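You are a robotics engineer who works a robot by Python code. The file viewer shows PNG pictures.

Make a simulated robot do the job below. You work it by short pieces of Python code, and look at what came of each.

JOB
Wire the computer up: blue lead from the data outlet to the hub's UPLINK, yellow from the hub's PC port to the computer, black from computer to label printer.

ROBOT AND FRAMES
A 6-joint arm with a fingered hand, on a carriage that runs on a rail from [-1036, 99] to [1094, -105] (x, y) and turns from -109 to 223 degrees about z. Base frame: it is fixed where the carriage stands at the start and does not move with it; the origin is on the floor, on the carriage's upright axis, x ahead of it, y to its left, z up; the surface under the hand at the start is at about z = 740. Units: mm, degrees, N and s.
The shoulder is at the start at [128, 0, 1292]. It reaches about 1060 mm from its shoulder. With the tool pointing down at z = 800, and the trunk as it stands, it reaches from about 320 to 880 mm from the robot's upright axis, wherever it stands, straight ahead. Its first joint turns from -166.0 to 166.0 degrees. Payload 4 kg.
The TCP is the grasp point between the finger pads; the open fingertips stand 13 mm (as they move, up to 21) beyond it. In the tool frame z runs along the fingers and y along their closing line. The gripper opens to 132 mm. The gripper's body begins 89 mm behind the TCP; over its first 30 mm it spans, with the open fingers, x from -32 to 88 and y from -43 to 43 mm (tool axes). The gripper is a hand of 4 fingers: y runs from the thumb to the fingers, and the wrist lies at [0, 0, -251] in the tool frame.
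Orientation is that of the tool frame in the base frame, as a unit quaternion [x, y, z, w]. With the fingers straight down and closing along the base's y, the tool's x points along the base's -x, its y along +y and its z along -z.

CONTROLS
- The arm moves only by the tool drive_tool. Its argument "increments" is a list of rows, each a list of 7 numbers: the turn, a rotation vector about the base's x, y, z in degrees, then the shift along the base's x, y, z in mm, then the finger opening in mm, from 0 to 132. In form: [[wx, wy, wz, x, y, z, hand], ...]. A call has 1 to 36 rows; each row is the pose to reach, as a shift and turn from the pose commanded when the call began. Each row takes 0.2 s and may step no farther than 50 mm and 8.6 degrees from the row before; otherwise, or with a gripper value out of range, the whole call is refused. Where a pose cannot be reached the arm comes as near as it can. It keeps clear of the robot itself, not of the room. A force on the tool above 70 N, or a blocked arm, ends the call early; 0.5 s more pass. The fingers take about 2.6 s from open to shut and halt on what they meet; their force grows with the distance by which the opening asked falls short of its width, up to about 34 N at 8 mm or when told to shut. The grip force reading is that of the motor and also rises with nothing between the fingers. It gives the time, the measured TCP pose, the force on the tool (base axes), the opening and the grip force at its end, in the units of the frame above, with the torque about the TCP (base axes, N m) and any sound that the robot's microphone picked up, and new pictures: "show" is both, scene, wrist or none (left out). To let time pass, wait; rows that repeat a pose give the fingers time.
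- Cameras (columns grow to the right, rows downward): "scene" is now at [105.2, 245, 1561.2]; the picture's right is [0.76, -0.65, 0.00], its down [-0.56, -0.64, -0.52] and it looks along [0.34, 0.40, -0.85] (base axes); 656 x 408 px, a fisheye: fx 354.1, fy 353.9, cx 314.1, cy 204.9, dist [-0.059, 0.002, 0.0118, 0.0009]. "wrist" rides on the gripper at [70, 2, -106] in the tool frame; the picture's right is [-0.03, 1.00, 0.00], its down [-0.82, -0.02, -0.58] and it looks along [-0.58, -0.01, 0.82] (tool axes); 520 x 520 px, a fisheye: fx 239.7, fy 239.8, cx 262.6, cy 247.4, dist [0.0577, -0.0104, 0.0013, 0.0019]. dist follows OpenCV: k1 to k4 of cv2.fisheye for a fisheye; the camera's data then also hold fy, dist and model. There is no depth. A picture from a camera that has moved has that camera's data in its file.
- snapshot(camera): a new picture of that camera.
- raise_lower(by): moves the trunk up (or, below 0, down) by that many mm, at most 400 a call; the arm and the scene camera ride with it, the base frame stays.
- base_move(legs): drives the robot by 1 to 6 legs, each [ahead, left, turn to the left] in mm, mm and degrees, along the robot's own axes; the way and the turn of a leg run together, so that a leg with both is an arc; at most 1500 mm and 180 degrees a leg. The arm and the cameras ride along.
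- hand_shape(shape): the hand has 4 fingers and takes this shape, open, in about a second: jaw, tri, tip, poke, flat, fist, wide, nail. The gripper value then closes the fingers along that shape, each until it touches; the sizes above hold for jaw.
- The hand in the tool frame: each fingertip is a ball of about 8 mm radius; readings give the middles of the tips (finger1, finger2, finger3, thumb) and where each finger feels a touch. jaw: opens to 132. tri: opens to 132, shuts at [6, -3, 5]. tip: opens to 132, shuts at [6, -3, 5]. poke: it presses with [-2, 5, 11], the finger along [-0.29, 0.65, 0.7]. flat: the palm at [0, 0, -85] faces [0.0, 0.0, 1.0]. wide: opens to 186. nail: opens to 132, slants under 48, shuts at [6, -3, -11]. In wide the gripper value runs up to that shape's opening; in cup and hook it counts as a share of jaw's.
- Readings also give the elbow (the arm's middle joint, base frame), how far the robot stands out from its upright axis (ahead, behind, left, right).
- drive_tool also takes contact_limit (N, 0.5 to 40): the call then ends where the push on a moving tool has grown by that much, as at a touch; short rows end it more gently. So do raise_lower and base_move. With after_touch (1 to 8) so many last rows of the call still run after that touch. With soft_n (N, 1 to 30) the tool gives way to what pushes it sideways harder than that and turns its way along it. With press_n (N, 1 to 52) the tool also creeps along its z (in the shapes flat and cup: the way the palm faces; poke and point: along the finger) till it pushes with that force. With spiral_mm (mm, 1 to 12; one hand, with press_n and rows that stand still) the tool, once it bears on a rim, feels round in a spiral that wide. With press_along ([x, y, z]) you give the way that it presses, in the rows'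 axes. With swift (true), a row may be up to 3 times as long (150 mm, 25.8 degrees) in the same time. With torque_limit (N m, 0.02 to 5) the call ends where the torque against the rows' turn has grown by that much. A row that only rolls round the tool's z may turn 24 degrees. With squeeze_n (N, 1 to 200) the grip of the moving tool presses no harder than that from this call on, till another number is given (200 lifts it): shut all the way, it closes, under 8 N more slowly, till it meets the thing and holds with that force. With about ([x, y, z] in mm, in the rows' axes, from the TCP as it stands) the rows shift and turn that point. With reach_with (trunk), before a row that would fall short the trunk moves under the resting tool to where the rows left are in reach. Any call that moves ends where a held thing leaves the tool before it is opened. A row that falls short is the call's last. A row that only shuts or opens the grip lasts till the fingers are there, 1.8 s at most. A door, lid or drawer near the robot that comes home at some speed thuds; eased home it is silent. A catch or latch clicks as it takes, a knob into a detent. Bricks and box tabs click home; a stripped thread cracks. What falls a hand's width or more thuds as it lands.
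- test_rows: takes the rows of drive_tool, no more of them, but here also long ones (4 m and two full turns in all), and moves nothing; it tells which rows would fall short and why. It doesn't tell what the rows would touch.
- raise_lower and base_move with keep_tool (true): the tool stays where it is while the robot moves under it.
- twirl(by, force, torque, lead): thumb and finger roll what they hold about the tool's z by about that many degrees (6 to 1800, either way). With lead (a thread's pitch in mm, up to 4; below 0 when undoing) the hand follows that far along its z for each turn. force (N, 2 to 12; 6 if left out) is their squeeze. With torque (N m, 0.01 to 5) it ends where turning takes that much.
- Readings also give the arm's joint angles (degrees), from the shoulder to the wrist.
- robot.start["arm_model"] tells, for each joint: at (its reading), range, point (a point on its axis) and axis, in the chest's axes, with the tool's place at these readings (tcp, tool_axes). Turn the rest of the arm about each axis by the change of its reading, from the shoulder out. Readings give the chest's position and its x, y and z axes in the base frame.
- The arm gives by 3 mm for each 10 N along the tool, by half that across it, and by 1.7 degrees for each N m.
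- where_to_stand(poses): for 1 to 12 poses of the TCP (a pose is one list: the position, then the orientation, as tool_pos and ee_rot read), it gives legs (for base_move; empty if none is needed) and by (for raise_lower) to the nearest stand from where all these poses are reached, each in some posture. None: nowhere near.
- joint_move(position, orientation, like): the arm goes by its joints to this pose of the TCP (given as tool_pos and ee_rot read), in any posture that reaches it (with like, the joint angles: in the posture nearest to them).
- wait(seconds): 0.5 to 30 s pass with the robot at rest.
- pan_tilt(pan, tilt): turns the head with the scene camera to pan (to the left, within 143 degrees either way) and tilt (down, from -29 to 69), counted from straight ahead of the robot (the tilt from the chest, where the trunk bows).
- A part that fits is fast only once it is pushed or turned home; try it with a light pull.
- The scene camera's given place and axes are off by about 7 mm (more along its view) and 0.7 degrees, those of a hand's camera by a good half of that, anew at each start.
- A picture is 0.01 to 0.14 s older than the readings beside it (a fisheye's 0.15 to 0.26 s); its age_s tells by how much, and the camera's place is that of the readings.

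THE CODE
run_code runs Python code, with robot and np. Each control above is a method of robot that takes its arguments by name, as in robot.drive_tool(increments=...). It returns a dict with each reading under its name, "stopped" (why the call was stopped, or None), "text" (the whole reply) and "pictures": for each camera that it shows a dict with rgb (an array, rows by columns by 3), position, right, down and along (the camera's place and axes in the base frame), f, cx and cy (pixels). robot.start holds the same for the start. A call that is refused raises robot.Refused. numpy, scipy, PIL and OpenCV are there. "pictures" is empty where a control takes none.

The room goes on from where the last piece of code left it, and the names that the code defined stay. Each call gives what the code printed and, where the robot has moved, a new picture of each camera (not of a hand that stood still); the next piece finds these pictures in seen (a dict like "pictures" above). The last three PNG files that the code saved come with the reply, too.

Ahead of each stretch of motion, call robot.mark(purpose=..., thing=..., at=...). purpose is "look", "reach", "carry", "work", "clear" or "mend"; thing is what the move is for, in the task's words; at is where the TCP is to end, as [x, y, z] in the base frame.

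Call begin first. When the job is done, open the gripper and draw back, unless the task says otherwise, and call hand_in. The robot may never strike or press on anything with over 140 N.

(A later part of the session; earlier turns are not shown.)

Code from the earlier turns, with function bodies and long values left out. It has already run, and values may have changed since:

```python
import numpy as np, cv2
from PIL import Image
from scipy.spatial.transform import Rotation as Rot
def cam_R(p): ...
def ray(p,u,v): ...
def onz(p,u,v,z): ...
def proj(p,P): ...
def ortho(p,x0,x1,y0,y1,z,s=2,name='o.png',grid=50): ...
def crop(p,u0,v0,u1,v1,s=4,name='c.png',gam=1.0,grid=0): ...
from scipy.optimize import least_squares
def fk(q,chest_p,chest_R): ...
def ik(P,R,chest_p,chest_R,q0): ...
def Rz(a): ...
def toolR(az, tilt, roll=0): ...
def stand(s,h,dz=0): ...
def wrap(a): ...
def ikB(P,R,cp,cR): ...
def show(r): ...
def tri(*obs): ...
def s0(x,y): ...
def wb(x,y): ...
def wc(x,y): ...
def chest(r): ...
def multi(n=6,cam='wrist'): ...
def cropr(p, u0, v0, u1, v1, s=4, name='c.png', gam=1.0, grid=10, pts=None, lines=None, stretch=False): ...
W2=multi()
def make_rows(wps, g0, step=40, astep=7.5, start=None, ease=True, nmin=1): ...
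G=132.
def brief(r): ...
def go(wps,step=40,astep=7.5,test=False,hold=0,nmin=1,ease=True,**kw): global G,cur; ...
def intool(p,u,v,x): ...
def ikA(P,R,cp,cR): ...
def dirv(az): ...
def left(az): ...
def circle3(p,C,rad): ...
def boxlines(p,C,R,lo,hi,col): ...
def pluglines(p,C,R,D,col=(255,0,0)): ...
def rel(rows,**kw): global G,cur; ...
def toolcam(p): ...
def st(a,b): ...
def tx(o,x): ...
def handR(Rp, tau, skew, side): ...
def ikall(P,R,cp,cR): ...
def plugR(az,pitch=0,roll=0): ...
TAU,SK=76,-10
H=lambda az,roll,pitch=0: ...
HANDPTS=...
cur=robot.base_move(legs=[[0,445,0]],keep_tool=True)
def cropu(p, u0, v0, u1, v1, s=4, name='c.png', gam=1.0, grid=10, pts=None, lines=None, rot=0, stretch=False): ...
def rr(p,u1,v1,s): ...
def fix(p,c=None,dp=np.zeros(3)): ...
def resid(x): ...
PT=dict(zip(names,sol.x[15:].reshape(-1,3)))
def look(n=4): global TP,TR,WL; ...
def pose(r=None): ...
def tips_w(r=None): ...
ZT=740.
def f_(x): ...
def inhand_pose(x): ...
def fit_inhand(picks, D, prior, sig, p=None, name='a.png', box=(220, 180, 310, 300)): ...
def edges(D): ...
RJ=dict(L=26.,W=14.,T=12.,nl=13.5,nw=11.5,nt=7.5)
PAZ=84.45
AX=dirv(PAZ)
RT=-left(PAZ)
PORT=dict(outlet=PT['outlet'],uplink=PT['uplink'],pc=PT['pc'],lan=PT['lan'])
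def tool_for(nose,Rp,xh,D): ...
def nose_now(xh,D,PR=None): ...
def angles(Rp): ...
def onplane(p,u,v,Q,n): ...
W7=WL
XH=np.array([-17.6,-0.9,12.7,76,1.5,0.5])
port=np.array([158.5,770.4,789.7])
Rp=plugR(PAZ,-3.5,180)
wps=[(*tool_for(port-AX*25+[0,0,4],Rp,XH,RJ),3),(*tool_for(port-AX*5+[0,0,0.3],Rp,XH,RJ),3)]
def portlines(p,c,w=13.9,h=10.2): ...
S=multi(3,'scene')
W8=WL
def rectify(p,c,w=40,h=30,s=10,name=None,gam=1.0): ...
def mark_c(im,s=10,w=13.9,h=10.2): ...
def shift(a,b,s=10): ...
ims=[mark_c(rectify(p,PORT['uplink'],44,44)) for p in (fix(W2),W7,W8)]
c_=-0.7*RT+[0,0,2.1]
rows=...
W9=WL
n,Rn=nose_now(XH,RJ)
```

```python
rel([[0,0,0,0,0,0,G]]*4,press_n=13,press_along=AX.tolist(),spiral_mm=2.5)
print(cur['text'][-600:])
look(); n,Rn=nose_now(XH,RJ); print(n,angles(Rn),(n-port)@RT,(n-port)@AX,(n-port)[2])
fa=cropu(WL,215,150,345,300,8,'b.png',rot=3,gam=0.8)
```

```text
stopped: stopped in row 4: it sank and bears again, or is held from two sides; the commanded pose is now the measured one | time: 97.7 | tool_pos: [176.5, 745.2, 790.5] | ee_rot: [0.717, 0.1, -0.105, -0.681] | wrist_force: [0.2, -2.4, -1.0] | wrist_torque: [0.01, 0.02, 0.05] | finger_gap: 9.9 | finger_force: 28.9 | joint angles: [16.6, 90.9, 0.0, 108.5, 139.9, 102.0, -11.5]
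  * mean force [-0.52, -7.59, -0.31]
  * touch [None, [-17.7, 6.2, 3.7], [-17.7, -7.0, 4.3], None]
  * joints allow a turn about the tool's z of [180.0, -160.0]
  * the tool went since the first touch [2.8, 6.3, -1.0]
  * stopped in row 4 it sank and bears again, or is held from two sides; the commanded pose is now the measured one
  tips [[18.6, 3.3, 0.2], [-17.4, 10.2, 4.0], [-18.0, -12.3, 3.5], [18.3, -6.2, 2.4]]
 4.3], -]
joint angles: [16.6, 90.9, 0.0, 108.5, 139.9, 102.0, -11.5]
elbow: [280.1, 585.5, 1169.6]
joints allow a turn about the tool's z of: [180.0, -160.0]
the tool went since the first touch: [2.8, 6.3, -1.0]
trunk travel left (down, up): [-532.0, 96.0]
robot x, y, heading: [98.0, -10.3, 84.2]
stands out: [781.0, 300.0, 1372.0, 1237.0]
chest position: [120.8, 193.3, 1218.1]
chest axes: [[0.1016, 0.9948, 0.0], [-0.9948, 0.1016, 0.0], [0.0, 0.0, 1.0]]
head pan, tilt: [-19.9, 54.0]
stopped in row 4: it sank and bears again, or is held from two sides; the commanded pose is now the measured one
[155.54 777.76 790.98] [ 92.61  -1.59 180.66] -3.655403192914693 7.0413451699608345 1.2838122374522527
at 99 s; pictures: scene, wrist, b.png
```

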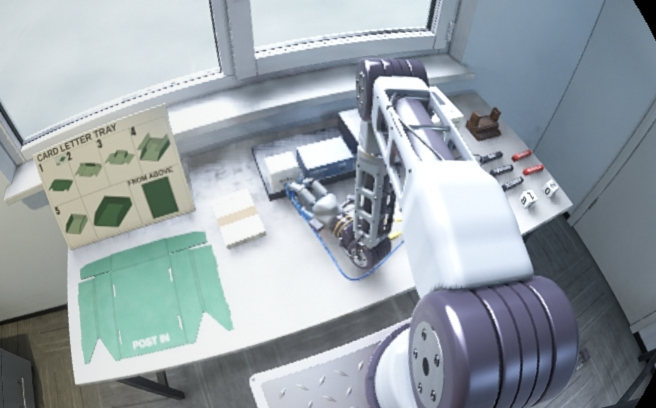

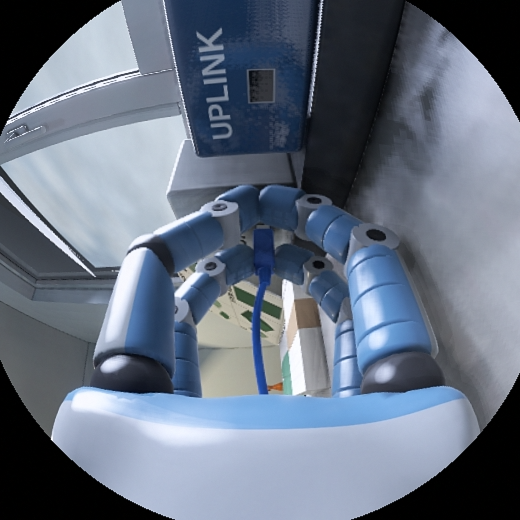

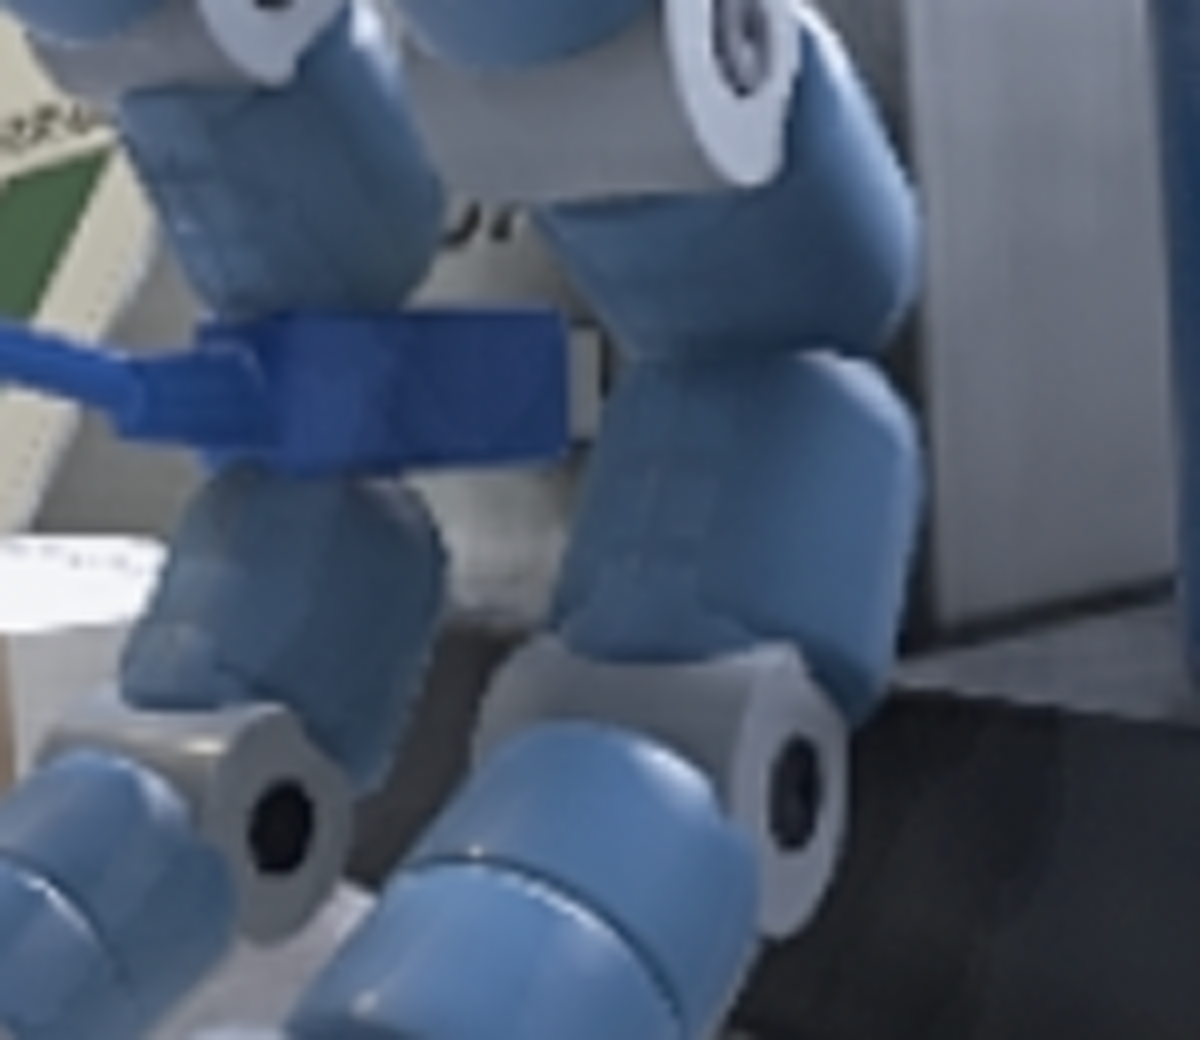

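```python
def pivoted(xh,dtau):
    C,Ri=inhand_pose(xh); x=np.array(xh,float); x[3]+=dtau; _,R2=inhand_pose(x); pin=np.array([-17.7,-0.7,3.8])
    x[:3]=pin+R2@Ri.T@(C-pin); return x
XH2=pivoted(XH,-2.3); C,Ri=inhand_pose(XH2)
P,R=pose(); mouth_t=C+Ri@np.array([13+6.5,0,0]); mouth=P+R@mouth_t; print(mouth,angles(R@Ri),(mouth-port)@RT,(mouth-port)@AX)
Rt=plugR(PAZ,-2,180)@Ri.T
Pt=mouth-Rt@mouth_t
wps=[(Pt,Rt,G)]
rows=make_rows(wps,G,step=3,astep=1.6,ease=False)
last=np.array(rows[-1])
rows+=[list(last+np.r_[0,0,0,AX*1.0*i,0]) for i in range(1,13)]
rel(rows,contact_limit=16)
look(); n,Rn=nose_now(XH2,RJ); print(n,angles(Rn),(n-port)@RT,(n-port)@AX,(n-port)[2])
fa=cropu(WL,215,150,345,300,8,'b.png',rot=3,gam=0.8)
```

```text
[156.99 770.88 791.17] [ 90.31  -1.59 180.53] -1.5509466376771464 0.33452037174796495
stopped: stopped in row 16: the force on the tool changed by as much as was asked; the commanded pose now lies on the row's line, as far along as the tool got | time: 105.0 | tool_pos: [174.3, 747.5, 788.4] | ee_rot: [0.725, 0.067, -0.069, -0.682] | wrist_force: [2.2, -3.9, -1.3] | wrist_torque: [-0.01, -0.02, 0.07] | finger_gap: 9.5 | finger_force: 29.2 | joint angles: [12.5, 91.0, 0.0, 110.3, 149.5, 105.0, -10.1]
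  * touch [None, [-18.5, 6.1, 3.4], [-18.2, -6.7, 4.1], None]
  * joints allow a turn about the tool's z of [180.0, -160.0]
  * heard snap
  * stopped in row 16 the force on the tool changed by as much as was asked; the commanded pose now lies on the row's line, as far along as the tool got
  tips [[18.6, 3.3, 0.2], [-17.4, 10.2, 4.0], [-18.4, -10.9, 3.1], [18.3, -6.2, 2.4]]
[158.61 783.02 789.41] [ 84.71  -2.05 179.98] -1.1077845433358513 12.573728982525044 -0.2862316652028767
at 106 s; pictures: scene, wrist, b.png
```

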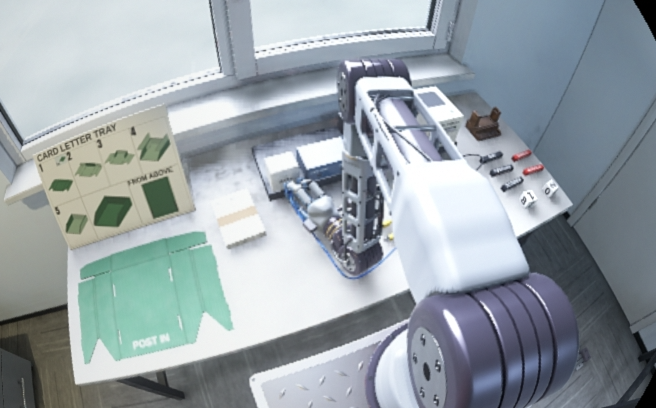

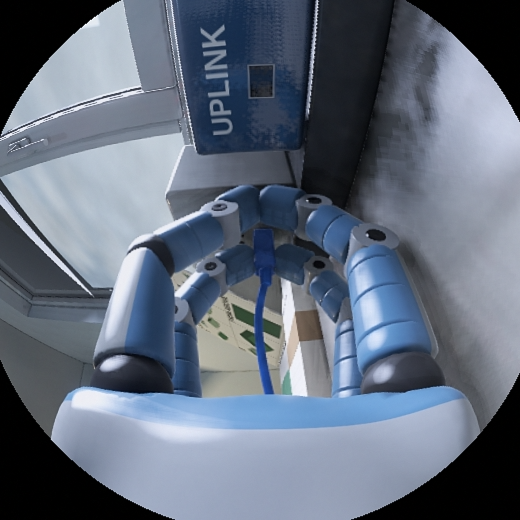

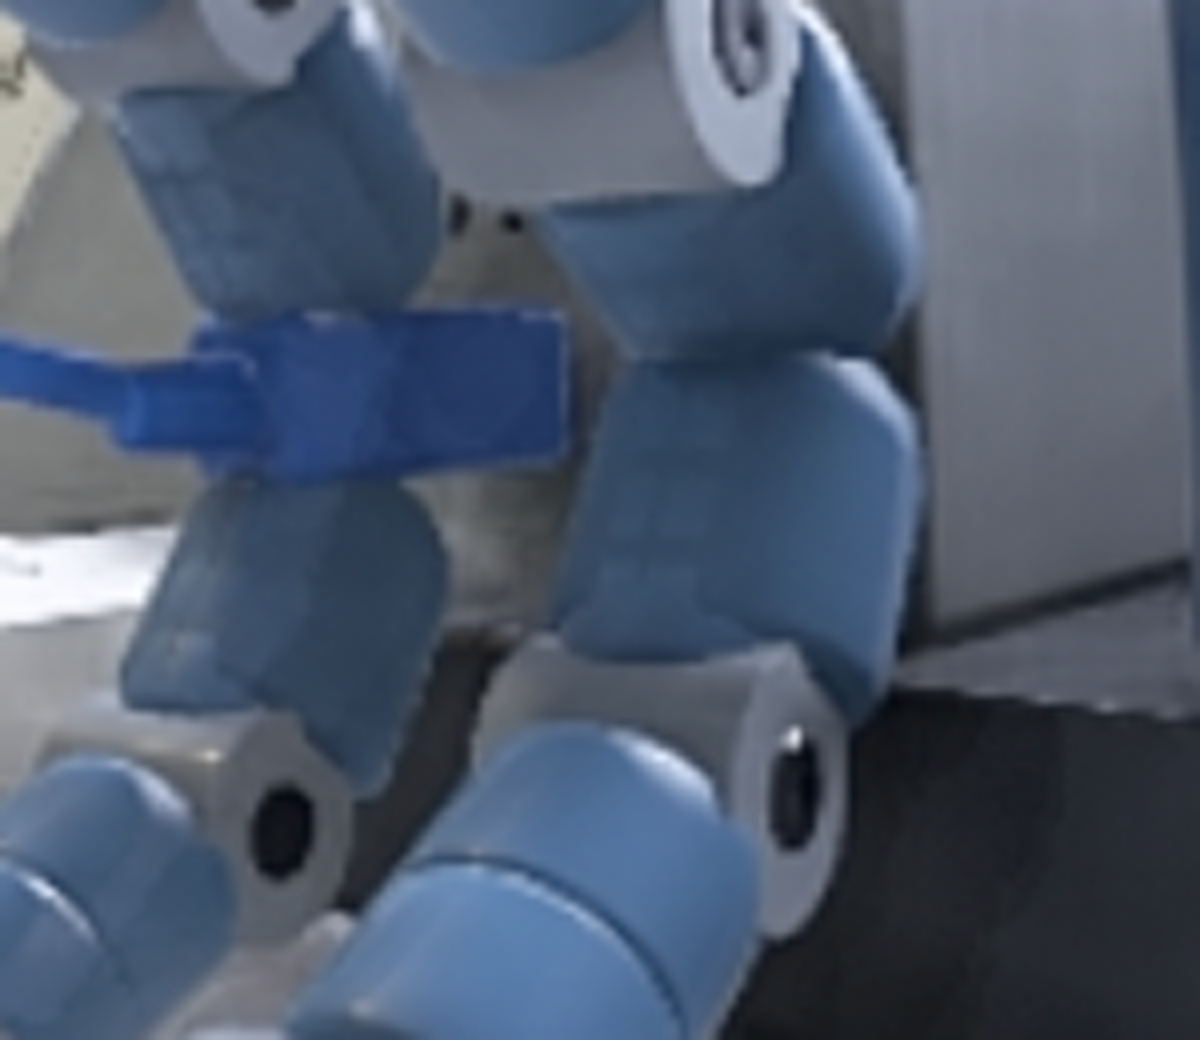

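```python
rel([[0,0,0,*(-AX*d_),G] for d_ in (1.2,2.4,3.2,3.2,3.2)])
look(); n,Rn=nose_now(XH2,RJ); print(n,(n-port)@AX)
fa=cropu(WL,215,150,345,300,8,'b.png',rot=3,gam=0.8)
```

```text
stopped: None | time: 109.0 | tool_pos: [174.4, 746.2, 790.4] | ee_rot: [0.726, 0.067, -0.067, -0.682] | wrist_force: [1.7, 2.1, -1.9] | wrist_torque: [0.01, -0.02, -0.04] | finger_gap: 9.4 | finger_force: 28.4 | joint angles: [12.4, 91.0, 0.0, 110.5, 149.9, 105.2, -10.2]
  * mean force [1.5, 1.59, -1.44]
  * touch [None, [-17.9, 5.8, 3.0], [-17.9, -7.7, 4.4], None]
  * joints allow a turn about the tool's z of [180.0, -160.0]
  tips [[18.6, 3.3, 0.2], [-17.4, 10.2, 4.0], [-18.0, -11.2, 4.5], [18.3, -6.2, 2.4]]
[157.95 782.05 790.66] 11.546385123429033
at 110 s; pictures: scene, wrist, b.png
```

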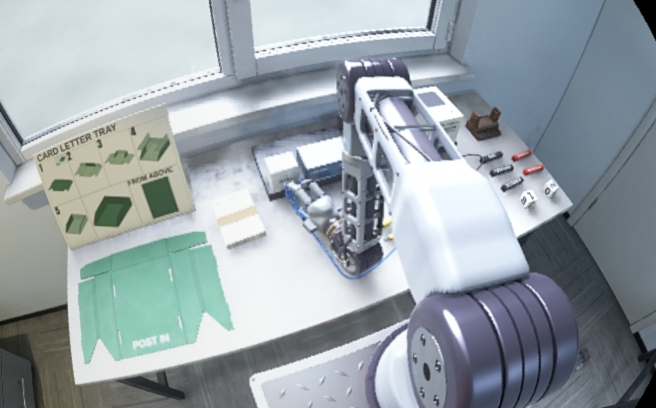

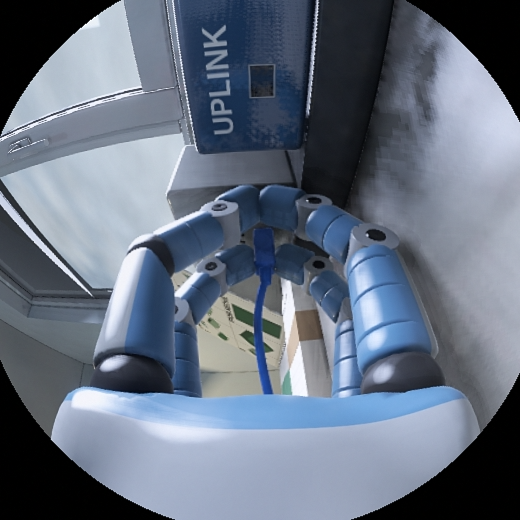

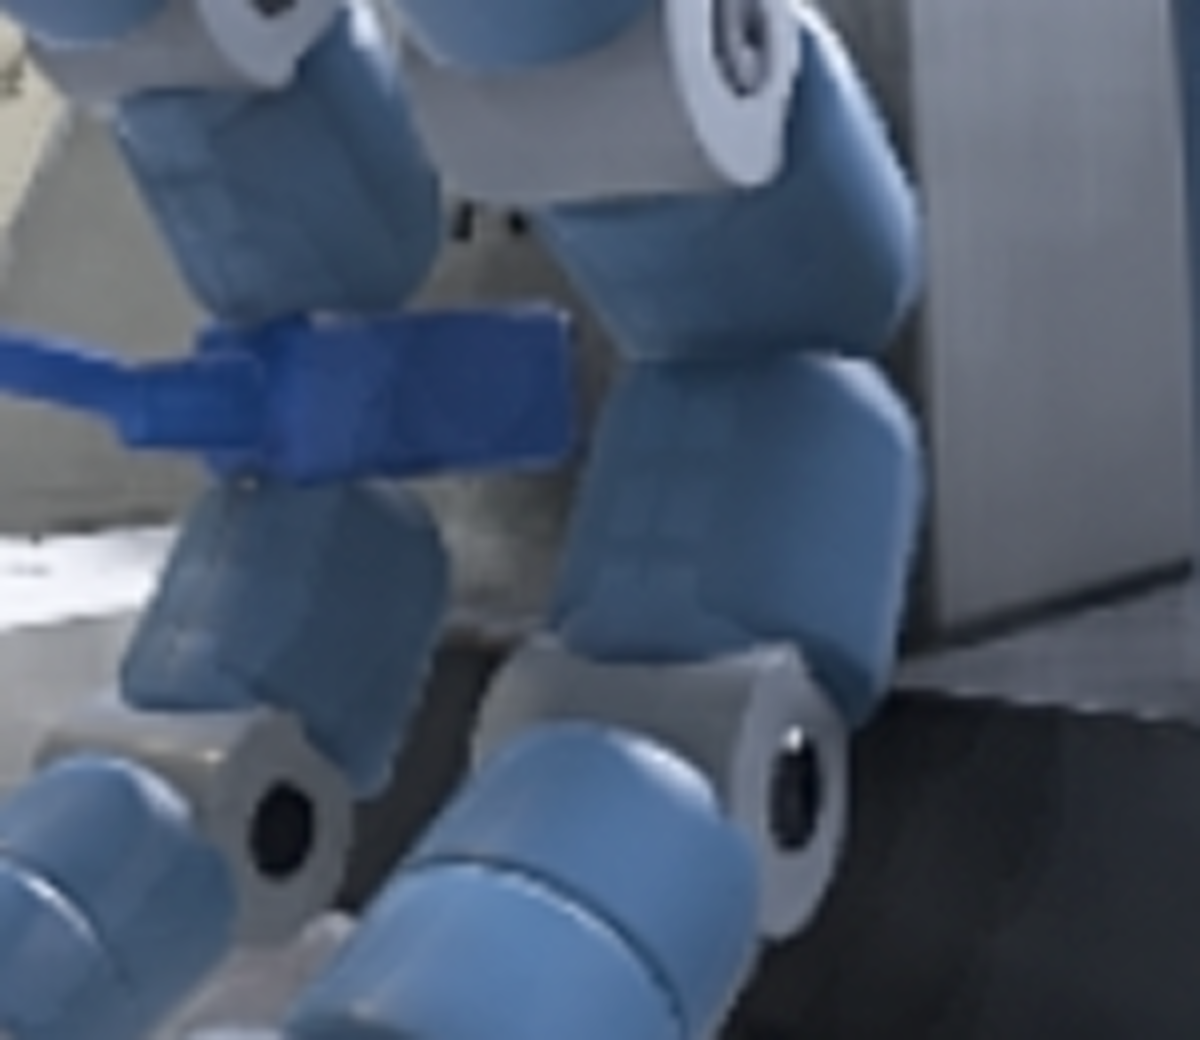

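```python
def release_wps(gopen=19):
    P,R=pose()
    return P,R,[(P+[0,0,0.8]+AX*1.0,R,12),(P+[0,0,1.8]+AX*0.5,R,gopen),(P+RT*14-AX*8+[0,0,3],R,gopen),(P+RT*30-AX*25+[0,0,12],R,gopen)]
P,R,w=release_wps()
robot.mark(purpose='clear',thing='blue plug in the data outlet',at=[260,640,870])
rows=[[0,0,0,*(p_-P),g_] for p_,_,g_ in w]
rows.insert(2,rows[1])
H2=lambda az,roll,pitch=0,sk=0: handR(plugR(az,pitch,roll),TAU,-sk,1)
more=make_rows([(w[-1][0],R,19),([260,650,860],H2(100,160,-8),24),([350,570,880],H2(135,115,-10),24)],19,step=35,astep=7,start=(P,R),ease=False)
k=[i for i,r_ in enumerate(more) if r_[5]>14][0]
rows+=more[k:]
print(robot.test_rows(increments=[[float(x) for x in r_] for r_ in rows])['text'])
rel(rows)
```

```text
every row is in reach
fingertips at the last pose, as now bent (base frame): [[352.0, 581.0, 893.0], [354.0, 568.0, 859.0], [339.0, 555.0, 868.0], [343.0, 576.0, 896.0]]
stopped: None | time: 116.3 | tool_pos: [350.3, 567.2, 879.0] | ee_rot: [0.448, 0.7, 0.058, -0.553] | wrist_force: [-0.6, 0.5, -0.3] | wrist_torque: [0.01, 0.03, 0.02] | finger_gap: 23.7 | finger_force: 0.0 | joint angles: [54.9, 66.9, 0.0, 109.3, 66.5, 69.0, -59.6]
  * joints allow a turn about the tool's z of [230.0, -110.0]
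  tips [[18.7, 19.9, 4.2], [-17.9, 20.4, 5.8], [-18.0, -20.5, 5.6], [17.7, -19.4, 4.6]]
at 116 s; pictures: scene, wrist
```

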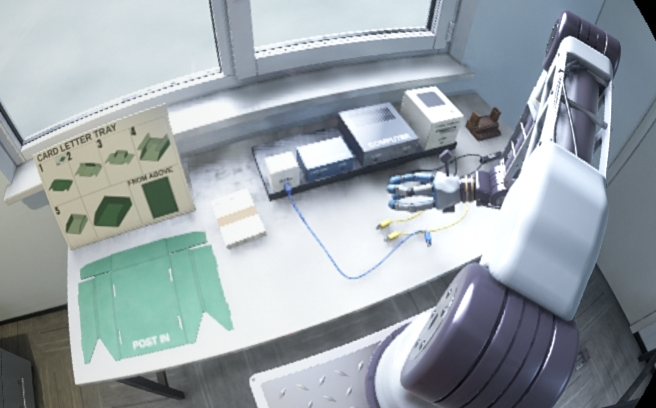

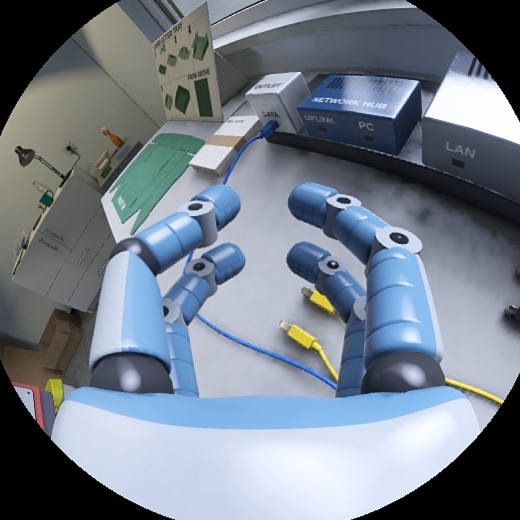

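```python
S=multi(6,'scene'); S3=S
crop(S,330,190,480,295,9,'a.png',gam=1.6,grid=10)
ortho(S,100,620,380,800,745,2.4,'b.png');
```

```text
at 116 s; pictures: a.png, b.png
```

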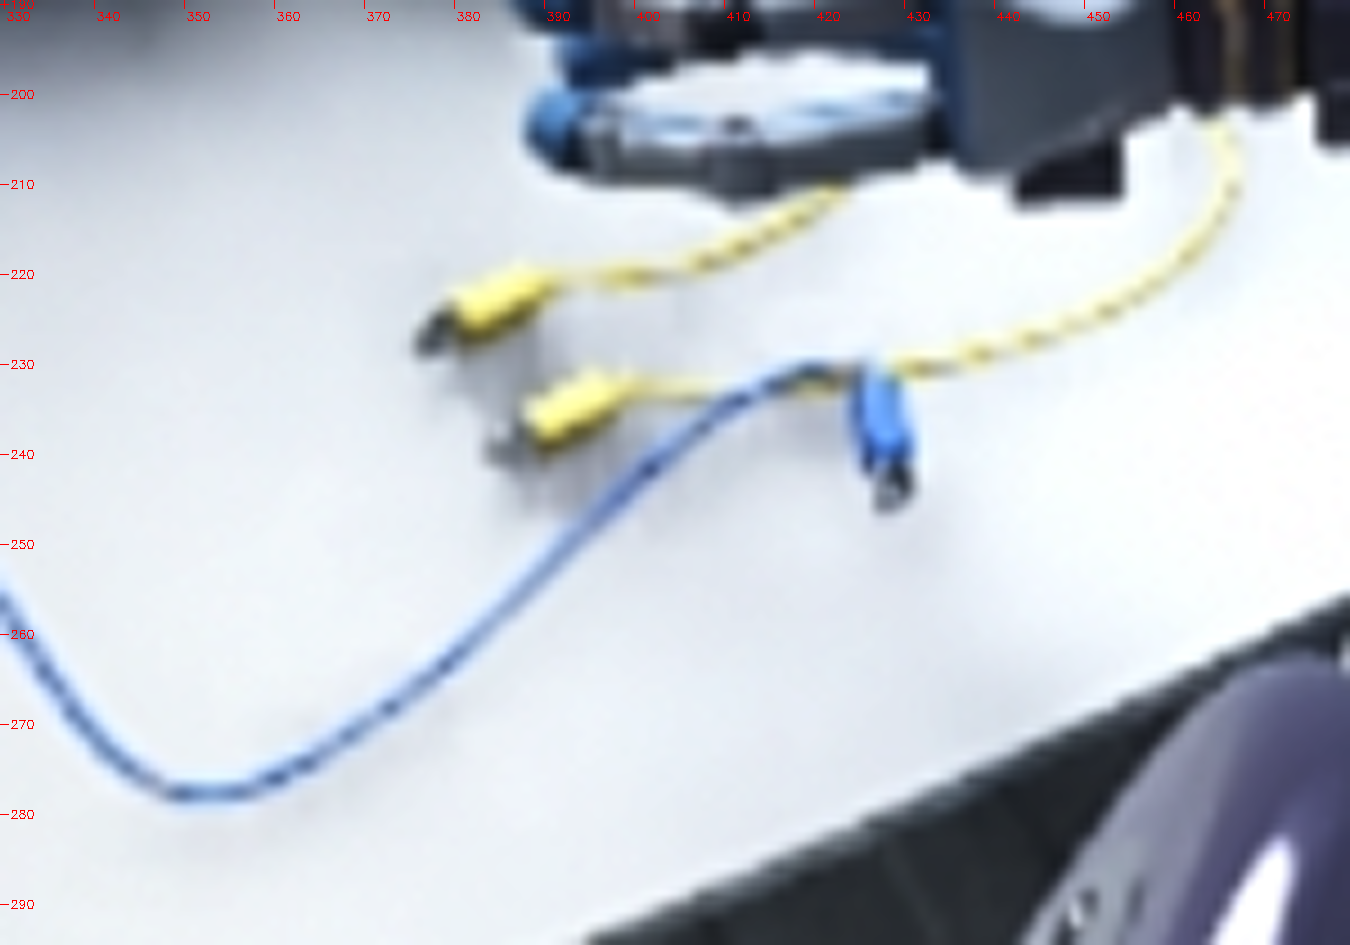

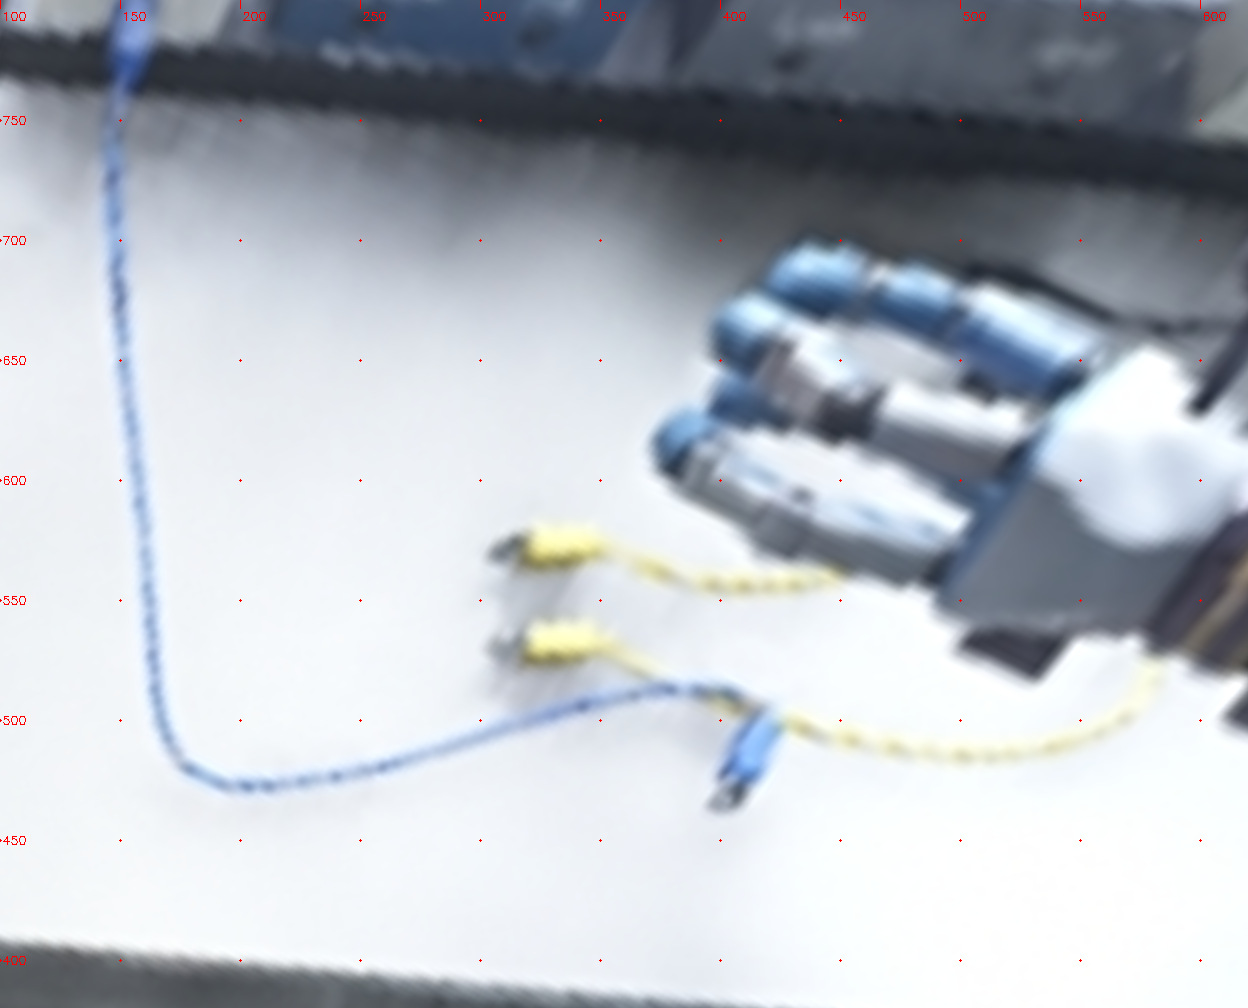

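```python
look(); W10=WL
fs=cropu(S,250,80,480,260,6,'a.png',gam=1.4)
fw=cropu(W10,170,270,400,400,6,'b.png')
```

```text
at 116 s; pictures: a.png, b.png
```

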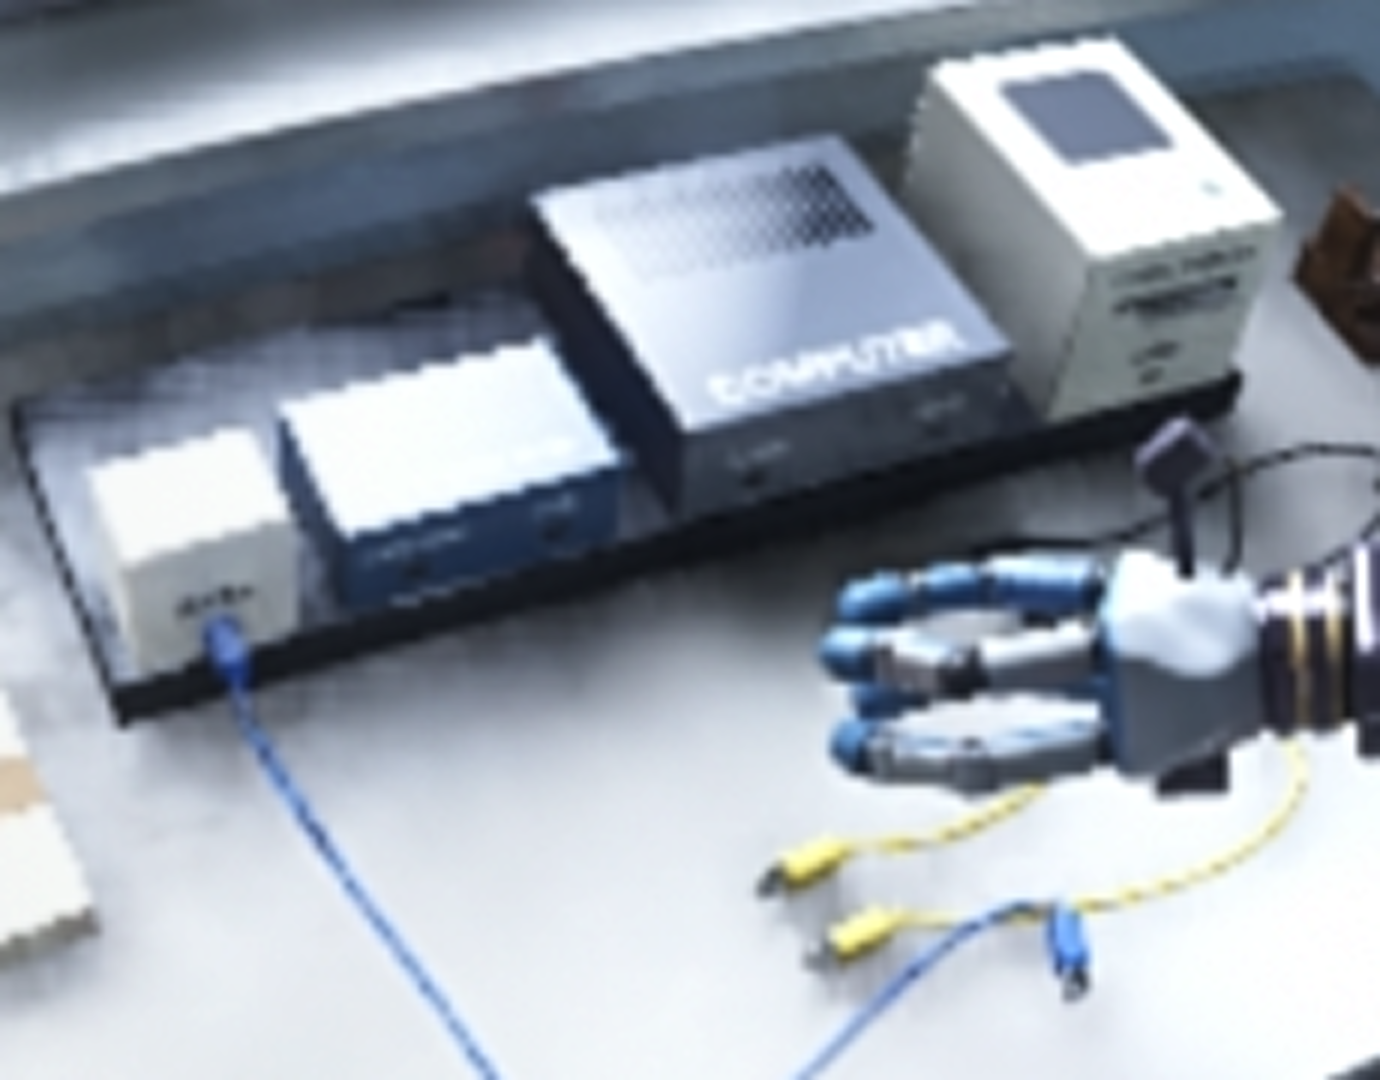

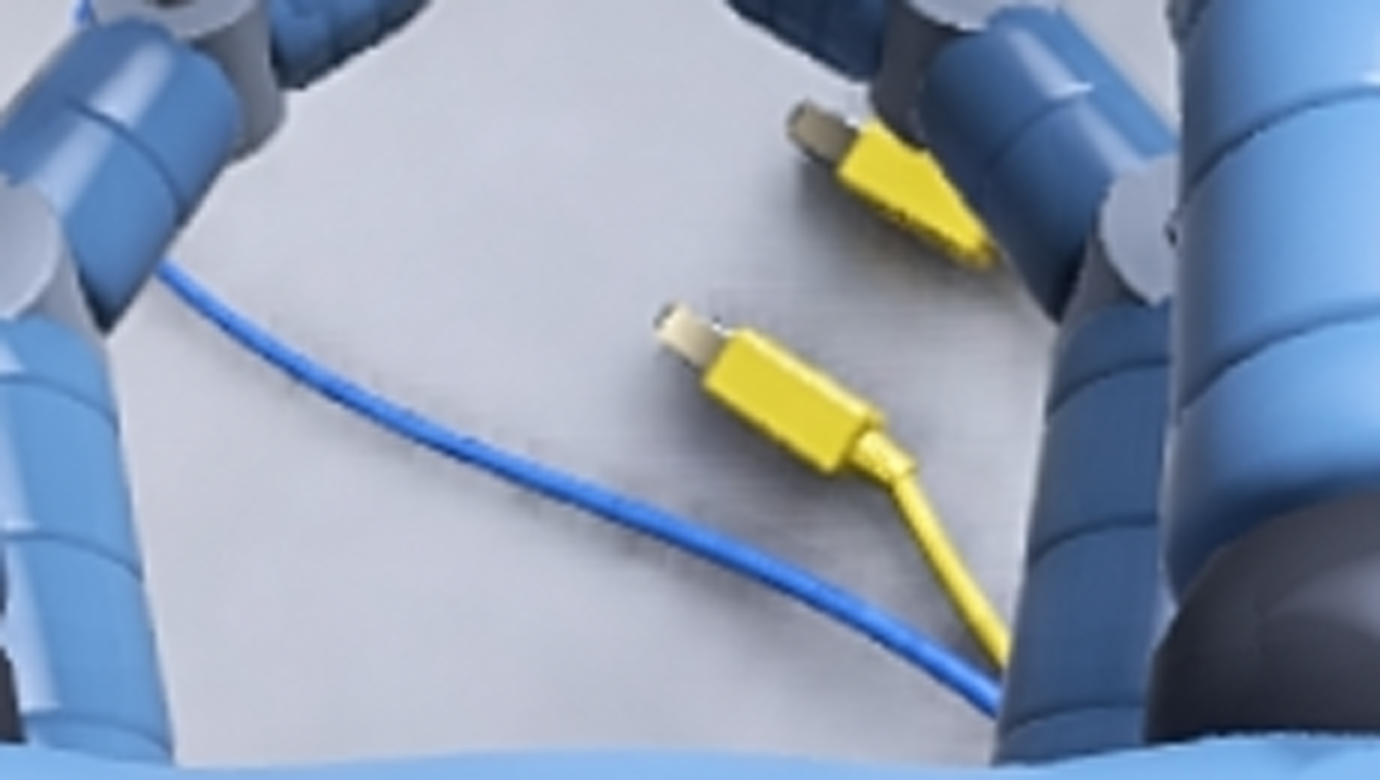

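```python
sobs=[(PT['uplink'],fs(412,572)),(PT['pc'],fs(556,530)),(PT['lan'],fs(752,478)),(PT['hubTL'],fs(346,540)),(PT['hubTR'],fs(622,459)),(PT['outTL'],fs(124,564)),(PT['outTR'],fs(284,515)),
 (PT['pcTL'],fs(684,430)),(PT['trayTL'],fs(112,692)),([345.5,573.8,748],fs(812,862)),([345.5,533.5,748],fs(863,932))]
def f_(c): return np.r_[np.concatenate([(proj(fix(S,c),np.array(P_))-[u,v])/0.5 for P_,(p,u,v) in sobs]),c[:3]/5,c[3:]/0.5]
s_=least_squares(f_,np.zeros(6)); SCAL=s_.x; print(SCAL,np.round(s_.fun,1)); Sf=fix(S,SCAL)
sc=lambda x,y:(330+x/9-.5,190+y/9-.5)
curve=np.array([sc(*q_) for q_ in ((0,595),(100,735),(170,790),(230,795),(330,750),(450,660),(560,555),(650,468),(730,405),(800,373),(860,372))])
from scipy.interpolate import interp1d
cv_=interp1d(np.arange(len(curve)),curve,axis=0,kind='cubic')(np.linspace(0,len(curve)-1,400))
for xy in ((175,275),(300,367),(450,445),(600,502),(750,562),(880,628),(990,703)):
    o=fw(*xy); best=min(((np.abs(np.array(tri(o,(Sf,u,v))[1])).sum(),i) for i,(u,v) in enumerate(cv_)))
    print(xy,tri(o,(Sf,*cv_[best[1]])),best[1])
for z in (747,760,775,790): print(z,onz(Sf,*sc(875,372),z),onz(Sf,*sc(887,460),z),onz(Sf,*sc(890,510),z))
print('usb',onplane(Sf,*fs(935,428)[1:],PT['lan'],AX),'printer',onplane(Sf,*fs(1148,376)[1:],PT['lan'],AX))
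```

```text
[ 2.13 -1.89  4.79  0.34  0.6   0.23] [ 0.8 -0.6 -1.2  0.4  1.1 -0.6 -2.1 -0.8 -0.1  0.6 -0.3 -0.6  0.8  1.1  0.9  0.7  1.3  0.5 -0.4 -0.7 -0.5 -0.1  0.4 -0.4  1.   0.7  1.2  0.5]
(175, 275) (array([234.25, 474.55, 749.51]), [[0.0, -0.0], [0.0, 0.0]]) 164
(300, 367) (array([276.79, 481.84, 755.35]), [[0.0, -0.0], [0.0, 0.0]]) 206
(450, 445) (array([314.22, 492.08, 760.62]), [[0.0, -0.0], [0.0, 0.0]]) 243
(600, 502) (array([340.51, 500.84, 757.34]), [[-0.0, -0.0], [-0.0, 0.0]]) 269
(750, 562) (array([365.14, 507.97, 753.5 ]), [[0.0, -0.1], [0.0, 0.0]]) 295
(880, 628) (array([387.47, 511.9 , 752.24]), [[-0.0, 0.0], [-0.0, -0.0]]) 323
(990, 703) (array([407.23, 512.39, 749.94]), [[-0.0, -0.0], [-0.0, 0.0]]) 352
747 [433.59 502.54 747.  ] [419.15 476.83 747.  ] [410.2  463.08 747.  ]
760 [425.35 497.54 760.  ] [411.16 472.27 760.  ] [402.37 458.77 760.  ]
775 [415.84 491.76 775.  ] [401.95 467.01 775.  ] [393.33 453.78 775.  ]
790 [406.34 485.98 790.  ] [392.73 461.75 790.  ] [384.29 448.8  790.  ]
usb [518.24 734.95 789.44] printer [651.83 721.97 786.95]
at 116 s; pictures: none, as the robot has not moved
```

```python
Rt=toolR(238,0); Pt=np.array([427,490,795.])-Rt@np.array([-18,0,0])
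cp,cR=chest(cur); print(ikA(Pt,Rt,cp,cR))
P,R=pose()
mid=Rot.from_rotvec(0.5*Rot.from_matrix(Rt@R.T).as_rotvec()).as_matrix()@R
wps=[((P+Pt)/2+[0,0,25],mid,26),(Pt,Rt,28)]
for a in np.linspace(0,1,7):
    R_=Rot.from_rotvec(a*Rot.from_matrix(Rt@R.T).as_rotvec()).as_matrix()@R; P_=P+a*(Pt-P); qb,qa,e=ikall(P_,R_,cp,cR); print(qa,(P_+HANDPTS@R_.T)[:,2].min())
t=go(wps,test=True)
if 'every row' in t['text']:
    robot.mark(purpose='reach',thing='blue lead, second plug',at=Pt.tolist())
    go(wps,hold=1); look(); fa=cropu(WL,195,170,335,320,8,'a.png',rot=2)
```

```text
(array([  39.51,   56.57,    0.  ,  119.15,   -0.06,    4.27, -283.29]), np.float64(8.600467246945993e-10))
[ 54.75  67.05   0.   109.19  66.61  68.97 -59.51] 841.1234831955096
[ 55.18  62.96   0.   114.83  71.88  57.64 -55.07] 827.3957806472524
[ 54.08  59.35   0.   119.35  78.23  46.27 -50.7 ] 815.4742806961178
[ 51.54  56.59   0.   122.37  85.21  34.82 -45.94] 805.2407120418368
[ 47.87  55.03   0.   123.51  91.41  23.19 -39.63] 796.4718848253598
[ 43.64  54.96   0.   122.47  90.77  11.35 -26.31] 788.8535636806745
[ 39.51  56.57   0.   119.15  -0.06   4.27  76.71] 782.0
14 would fall short: row 14 (row 14: the arm can't take that pose from this posture; short by 4.0 mm and 2.0 degrees; another posture of the arm reaches the last pose; with reach_with the robot looks for a place from which the rows are in reach)
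fingertips at the last pose, as now bent (base frame): [[463.0, 510.0, 792.0], [444.0, 479.0, 791.0], [410.0, 500.0, 791.0], [429.0, 531.0, 792.0]]
at 116 s; pictures: scene, wrist
```

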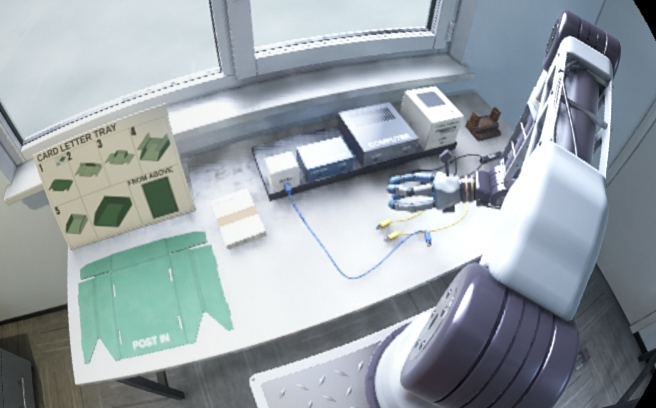

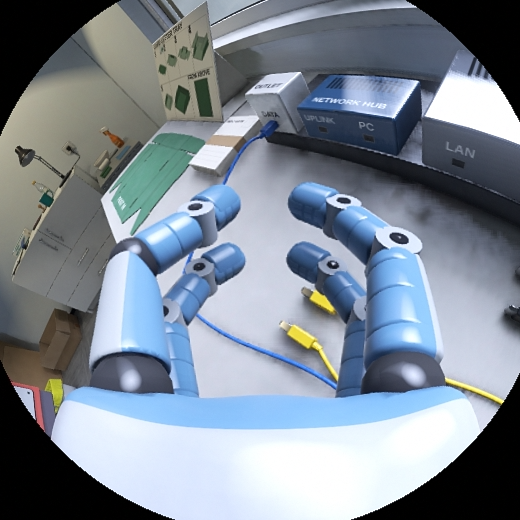

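```python
q0=np.array(cur['joint angles']); q1=wrap(ikA(Pt,Rt,cp,cR)[0])
zs=[]
for a in np.linspace(0,1,9):
    p_,R_=fk(q0+a*(q1-q0),cp,cR); W=p_+HANDPTS@R_.T; print(round(a,2),p_.round(0),W[:,2].min().round(0),W[:,1].max().round(0)); zs.append(W[:,2].min())
if min(zs)>772:
    robot.mark(purpose='reach',thing='blue lead, second plug',at=Pt.tolist())
    cur=robot.joint_move(position=Pt.tolist(),orientation=Rot.from_matrix(Rt).as_quat().tolist(),like=q1.tolist()); brief(cur)
    look(); fa=cropu(WL,195,170,335,320,8,'a.png',rot=2)
```

```text
0.0 [350. 568. 879.] 842.0 605.0
0.12 [333. 540. 855.] 817.0 581.0
0.25 [328. 511. 833.] 798.0 576.0
0.38 [334. 486. 815.] 785.0 565.0
0.5 [349. 468. 801.] 776.0 558.0
0.62 [371. 460. 792.] 767.0 560.0
0.75 [396. 464. 788.] 765.0 565.0
0.88 [419. 479. 789.] 771.0 576.0
1.0 [437. 505. 795.] 782.0 590.0
at 116 s; pictures: none, as the robot has not moved
```

```python
Pt[2]=810; q1=wrap(ikA(Pt,Rt,cp,cR)[0]); print(q1)
robot.mark(purpose='reach',thing='blue lead, second plug',at=Pt.tolist())
cur=robot.joint_move(position=Pt.tolist(),orientation=Rot.from_matrix(Rt).as_quat().tolist(),like=q1.tolist()); brief(cur)
look(); fa=cropu(WL,195,160,335,300,9,'a.png',rot=2)
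```

```text
[ 39.51  54.49   0.   120.08  -0.04   5.43  76.7 ]
stopped: None | time: 119.8 | tool_pos: [436.4, 505.4, 810.1] | ee_rot: [0.875, 0.484, -0.002, 0.002] | wrist_force: [-0.2, -0.3, 0.6] | wrist_torque: [0.02, -0.01, -0.01] | finger_gap: 23.6 | finger_force: 0.0 | joint angles: [39.5, 54.4, 0.0, 120.0, -1.0, 5.8, 77.8]
  tips [[18.7, 19.9, 4.2], [-17.9, 20.4, 5.8], [-18.0, -20.5, 5.6], [17.7, -19.4, 4.6]]
at 120 s; pictures: scene, wrist, a.png
```

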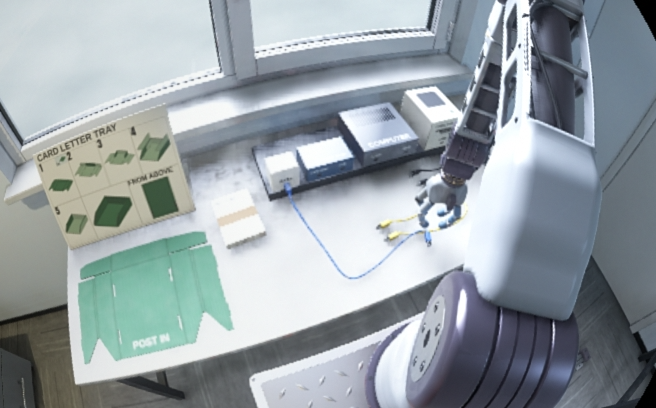

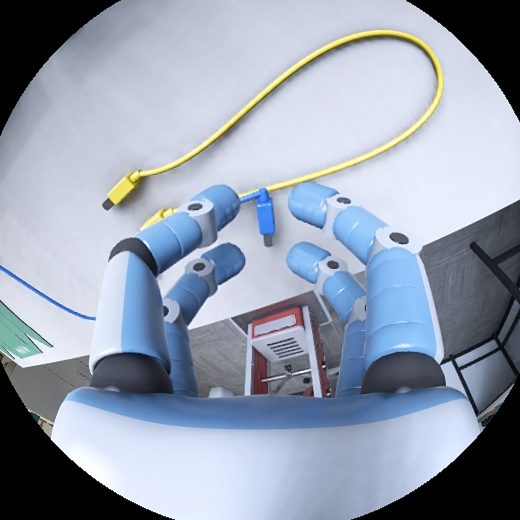

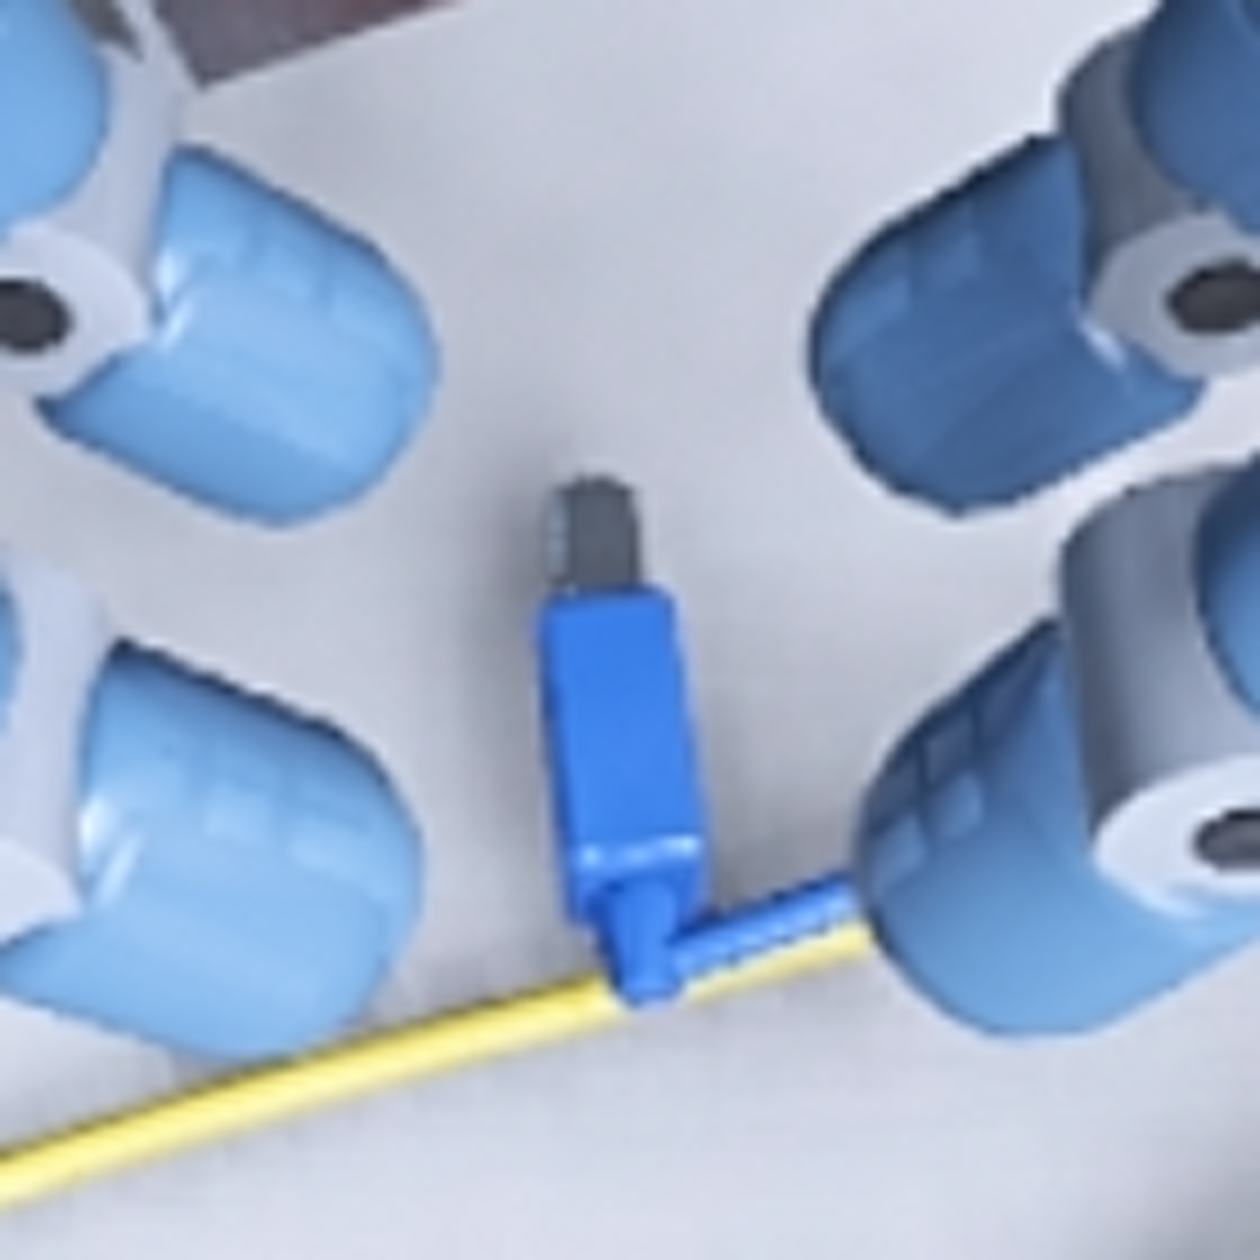

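```python
def fit_table(picks,D,x0,flat=False,free_pitch=False):
    # picks: ((a,b,c) signs: along, right, up ; obs)
    hw,hh=(D['W']/2,D['T']/2) if flat else (D['T']/2,D['W']/2)
    def pts(x,s):
        return np.array([x[0],x[1],ZT+hh+x[3]])+plugR(x[2],x[4],0)@np.array([s[0]*D['L']/2,-s[1]*hw,s[2]*hh])
    def f(x):
        r=[]
        for s,(p,u,v) in picks: r+=list((proj(p,pts(x,s))-[u,v])/0.6)
        return r+[x[3]/(2 if free_pitch else 0.2),x[4]/(8 if free_pitch else 0.2)]
    s=least_squares(f,[*x0,0,0]); print('table fit',s.x,np.round(s.fun,1))
    return np.array([s.x[0],s.x[1],ZT+hh+s.x[3]]),s.x[2],s.x[4]
pk=[((1,-1,1),fa(540,603)),((1,1,1),fa(674,588)),((-1,-1,1),fa(570,870)),((-1,1,1),fa(708,855)),((-1,-1,-1),fa(570,922))]
c,az,pit=fit_table(pk,RJ,[424,486,240],free_pitch=True)
c,az,pit=fit_table(pk,RJ,[424,486,240])
cropu(WL,195,160,335,300,9,'a.png',rot=2,lines=pluglines(WL,c,plugR(az,0,90),RJ))
S=multi(4,'scene'); Sf=fix(S,SCAL)
print(tri(fa(650,985),(Sf,*sc(872,365))),tri(fa(592,480),(Sf,*sc(888,505))))
```

```text
table fit [426.31 487.15 243.17  -2.17   2.97] [ 0.   0.9 -0.   0.5  0.6  0.  -0.4 -0.1 -0.2 -1.2 -1.1  0.4]
table fit [426.99 488.33 242.96  -0.03   0.02] [ 0.1  0.9 -0.2  0.3  0.9  0.6 -0.6  0.4 -0.1 -2.2 -0.1  0.1]
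(array([435.98, 506.21, 743.89]), [[0.1, 0.1], [-0.0, -0.0]]) (array([412.05, 463.33, 747.14]), [[-2.3, -0.7], [0.8, 0.1]])
at 120 s; pictures: a.png
```

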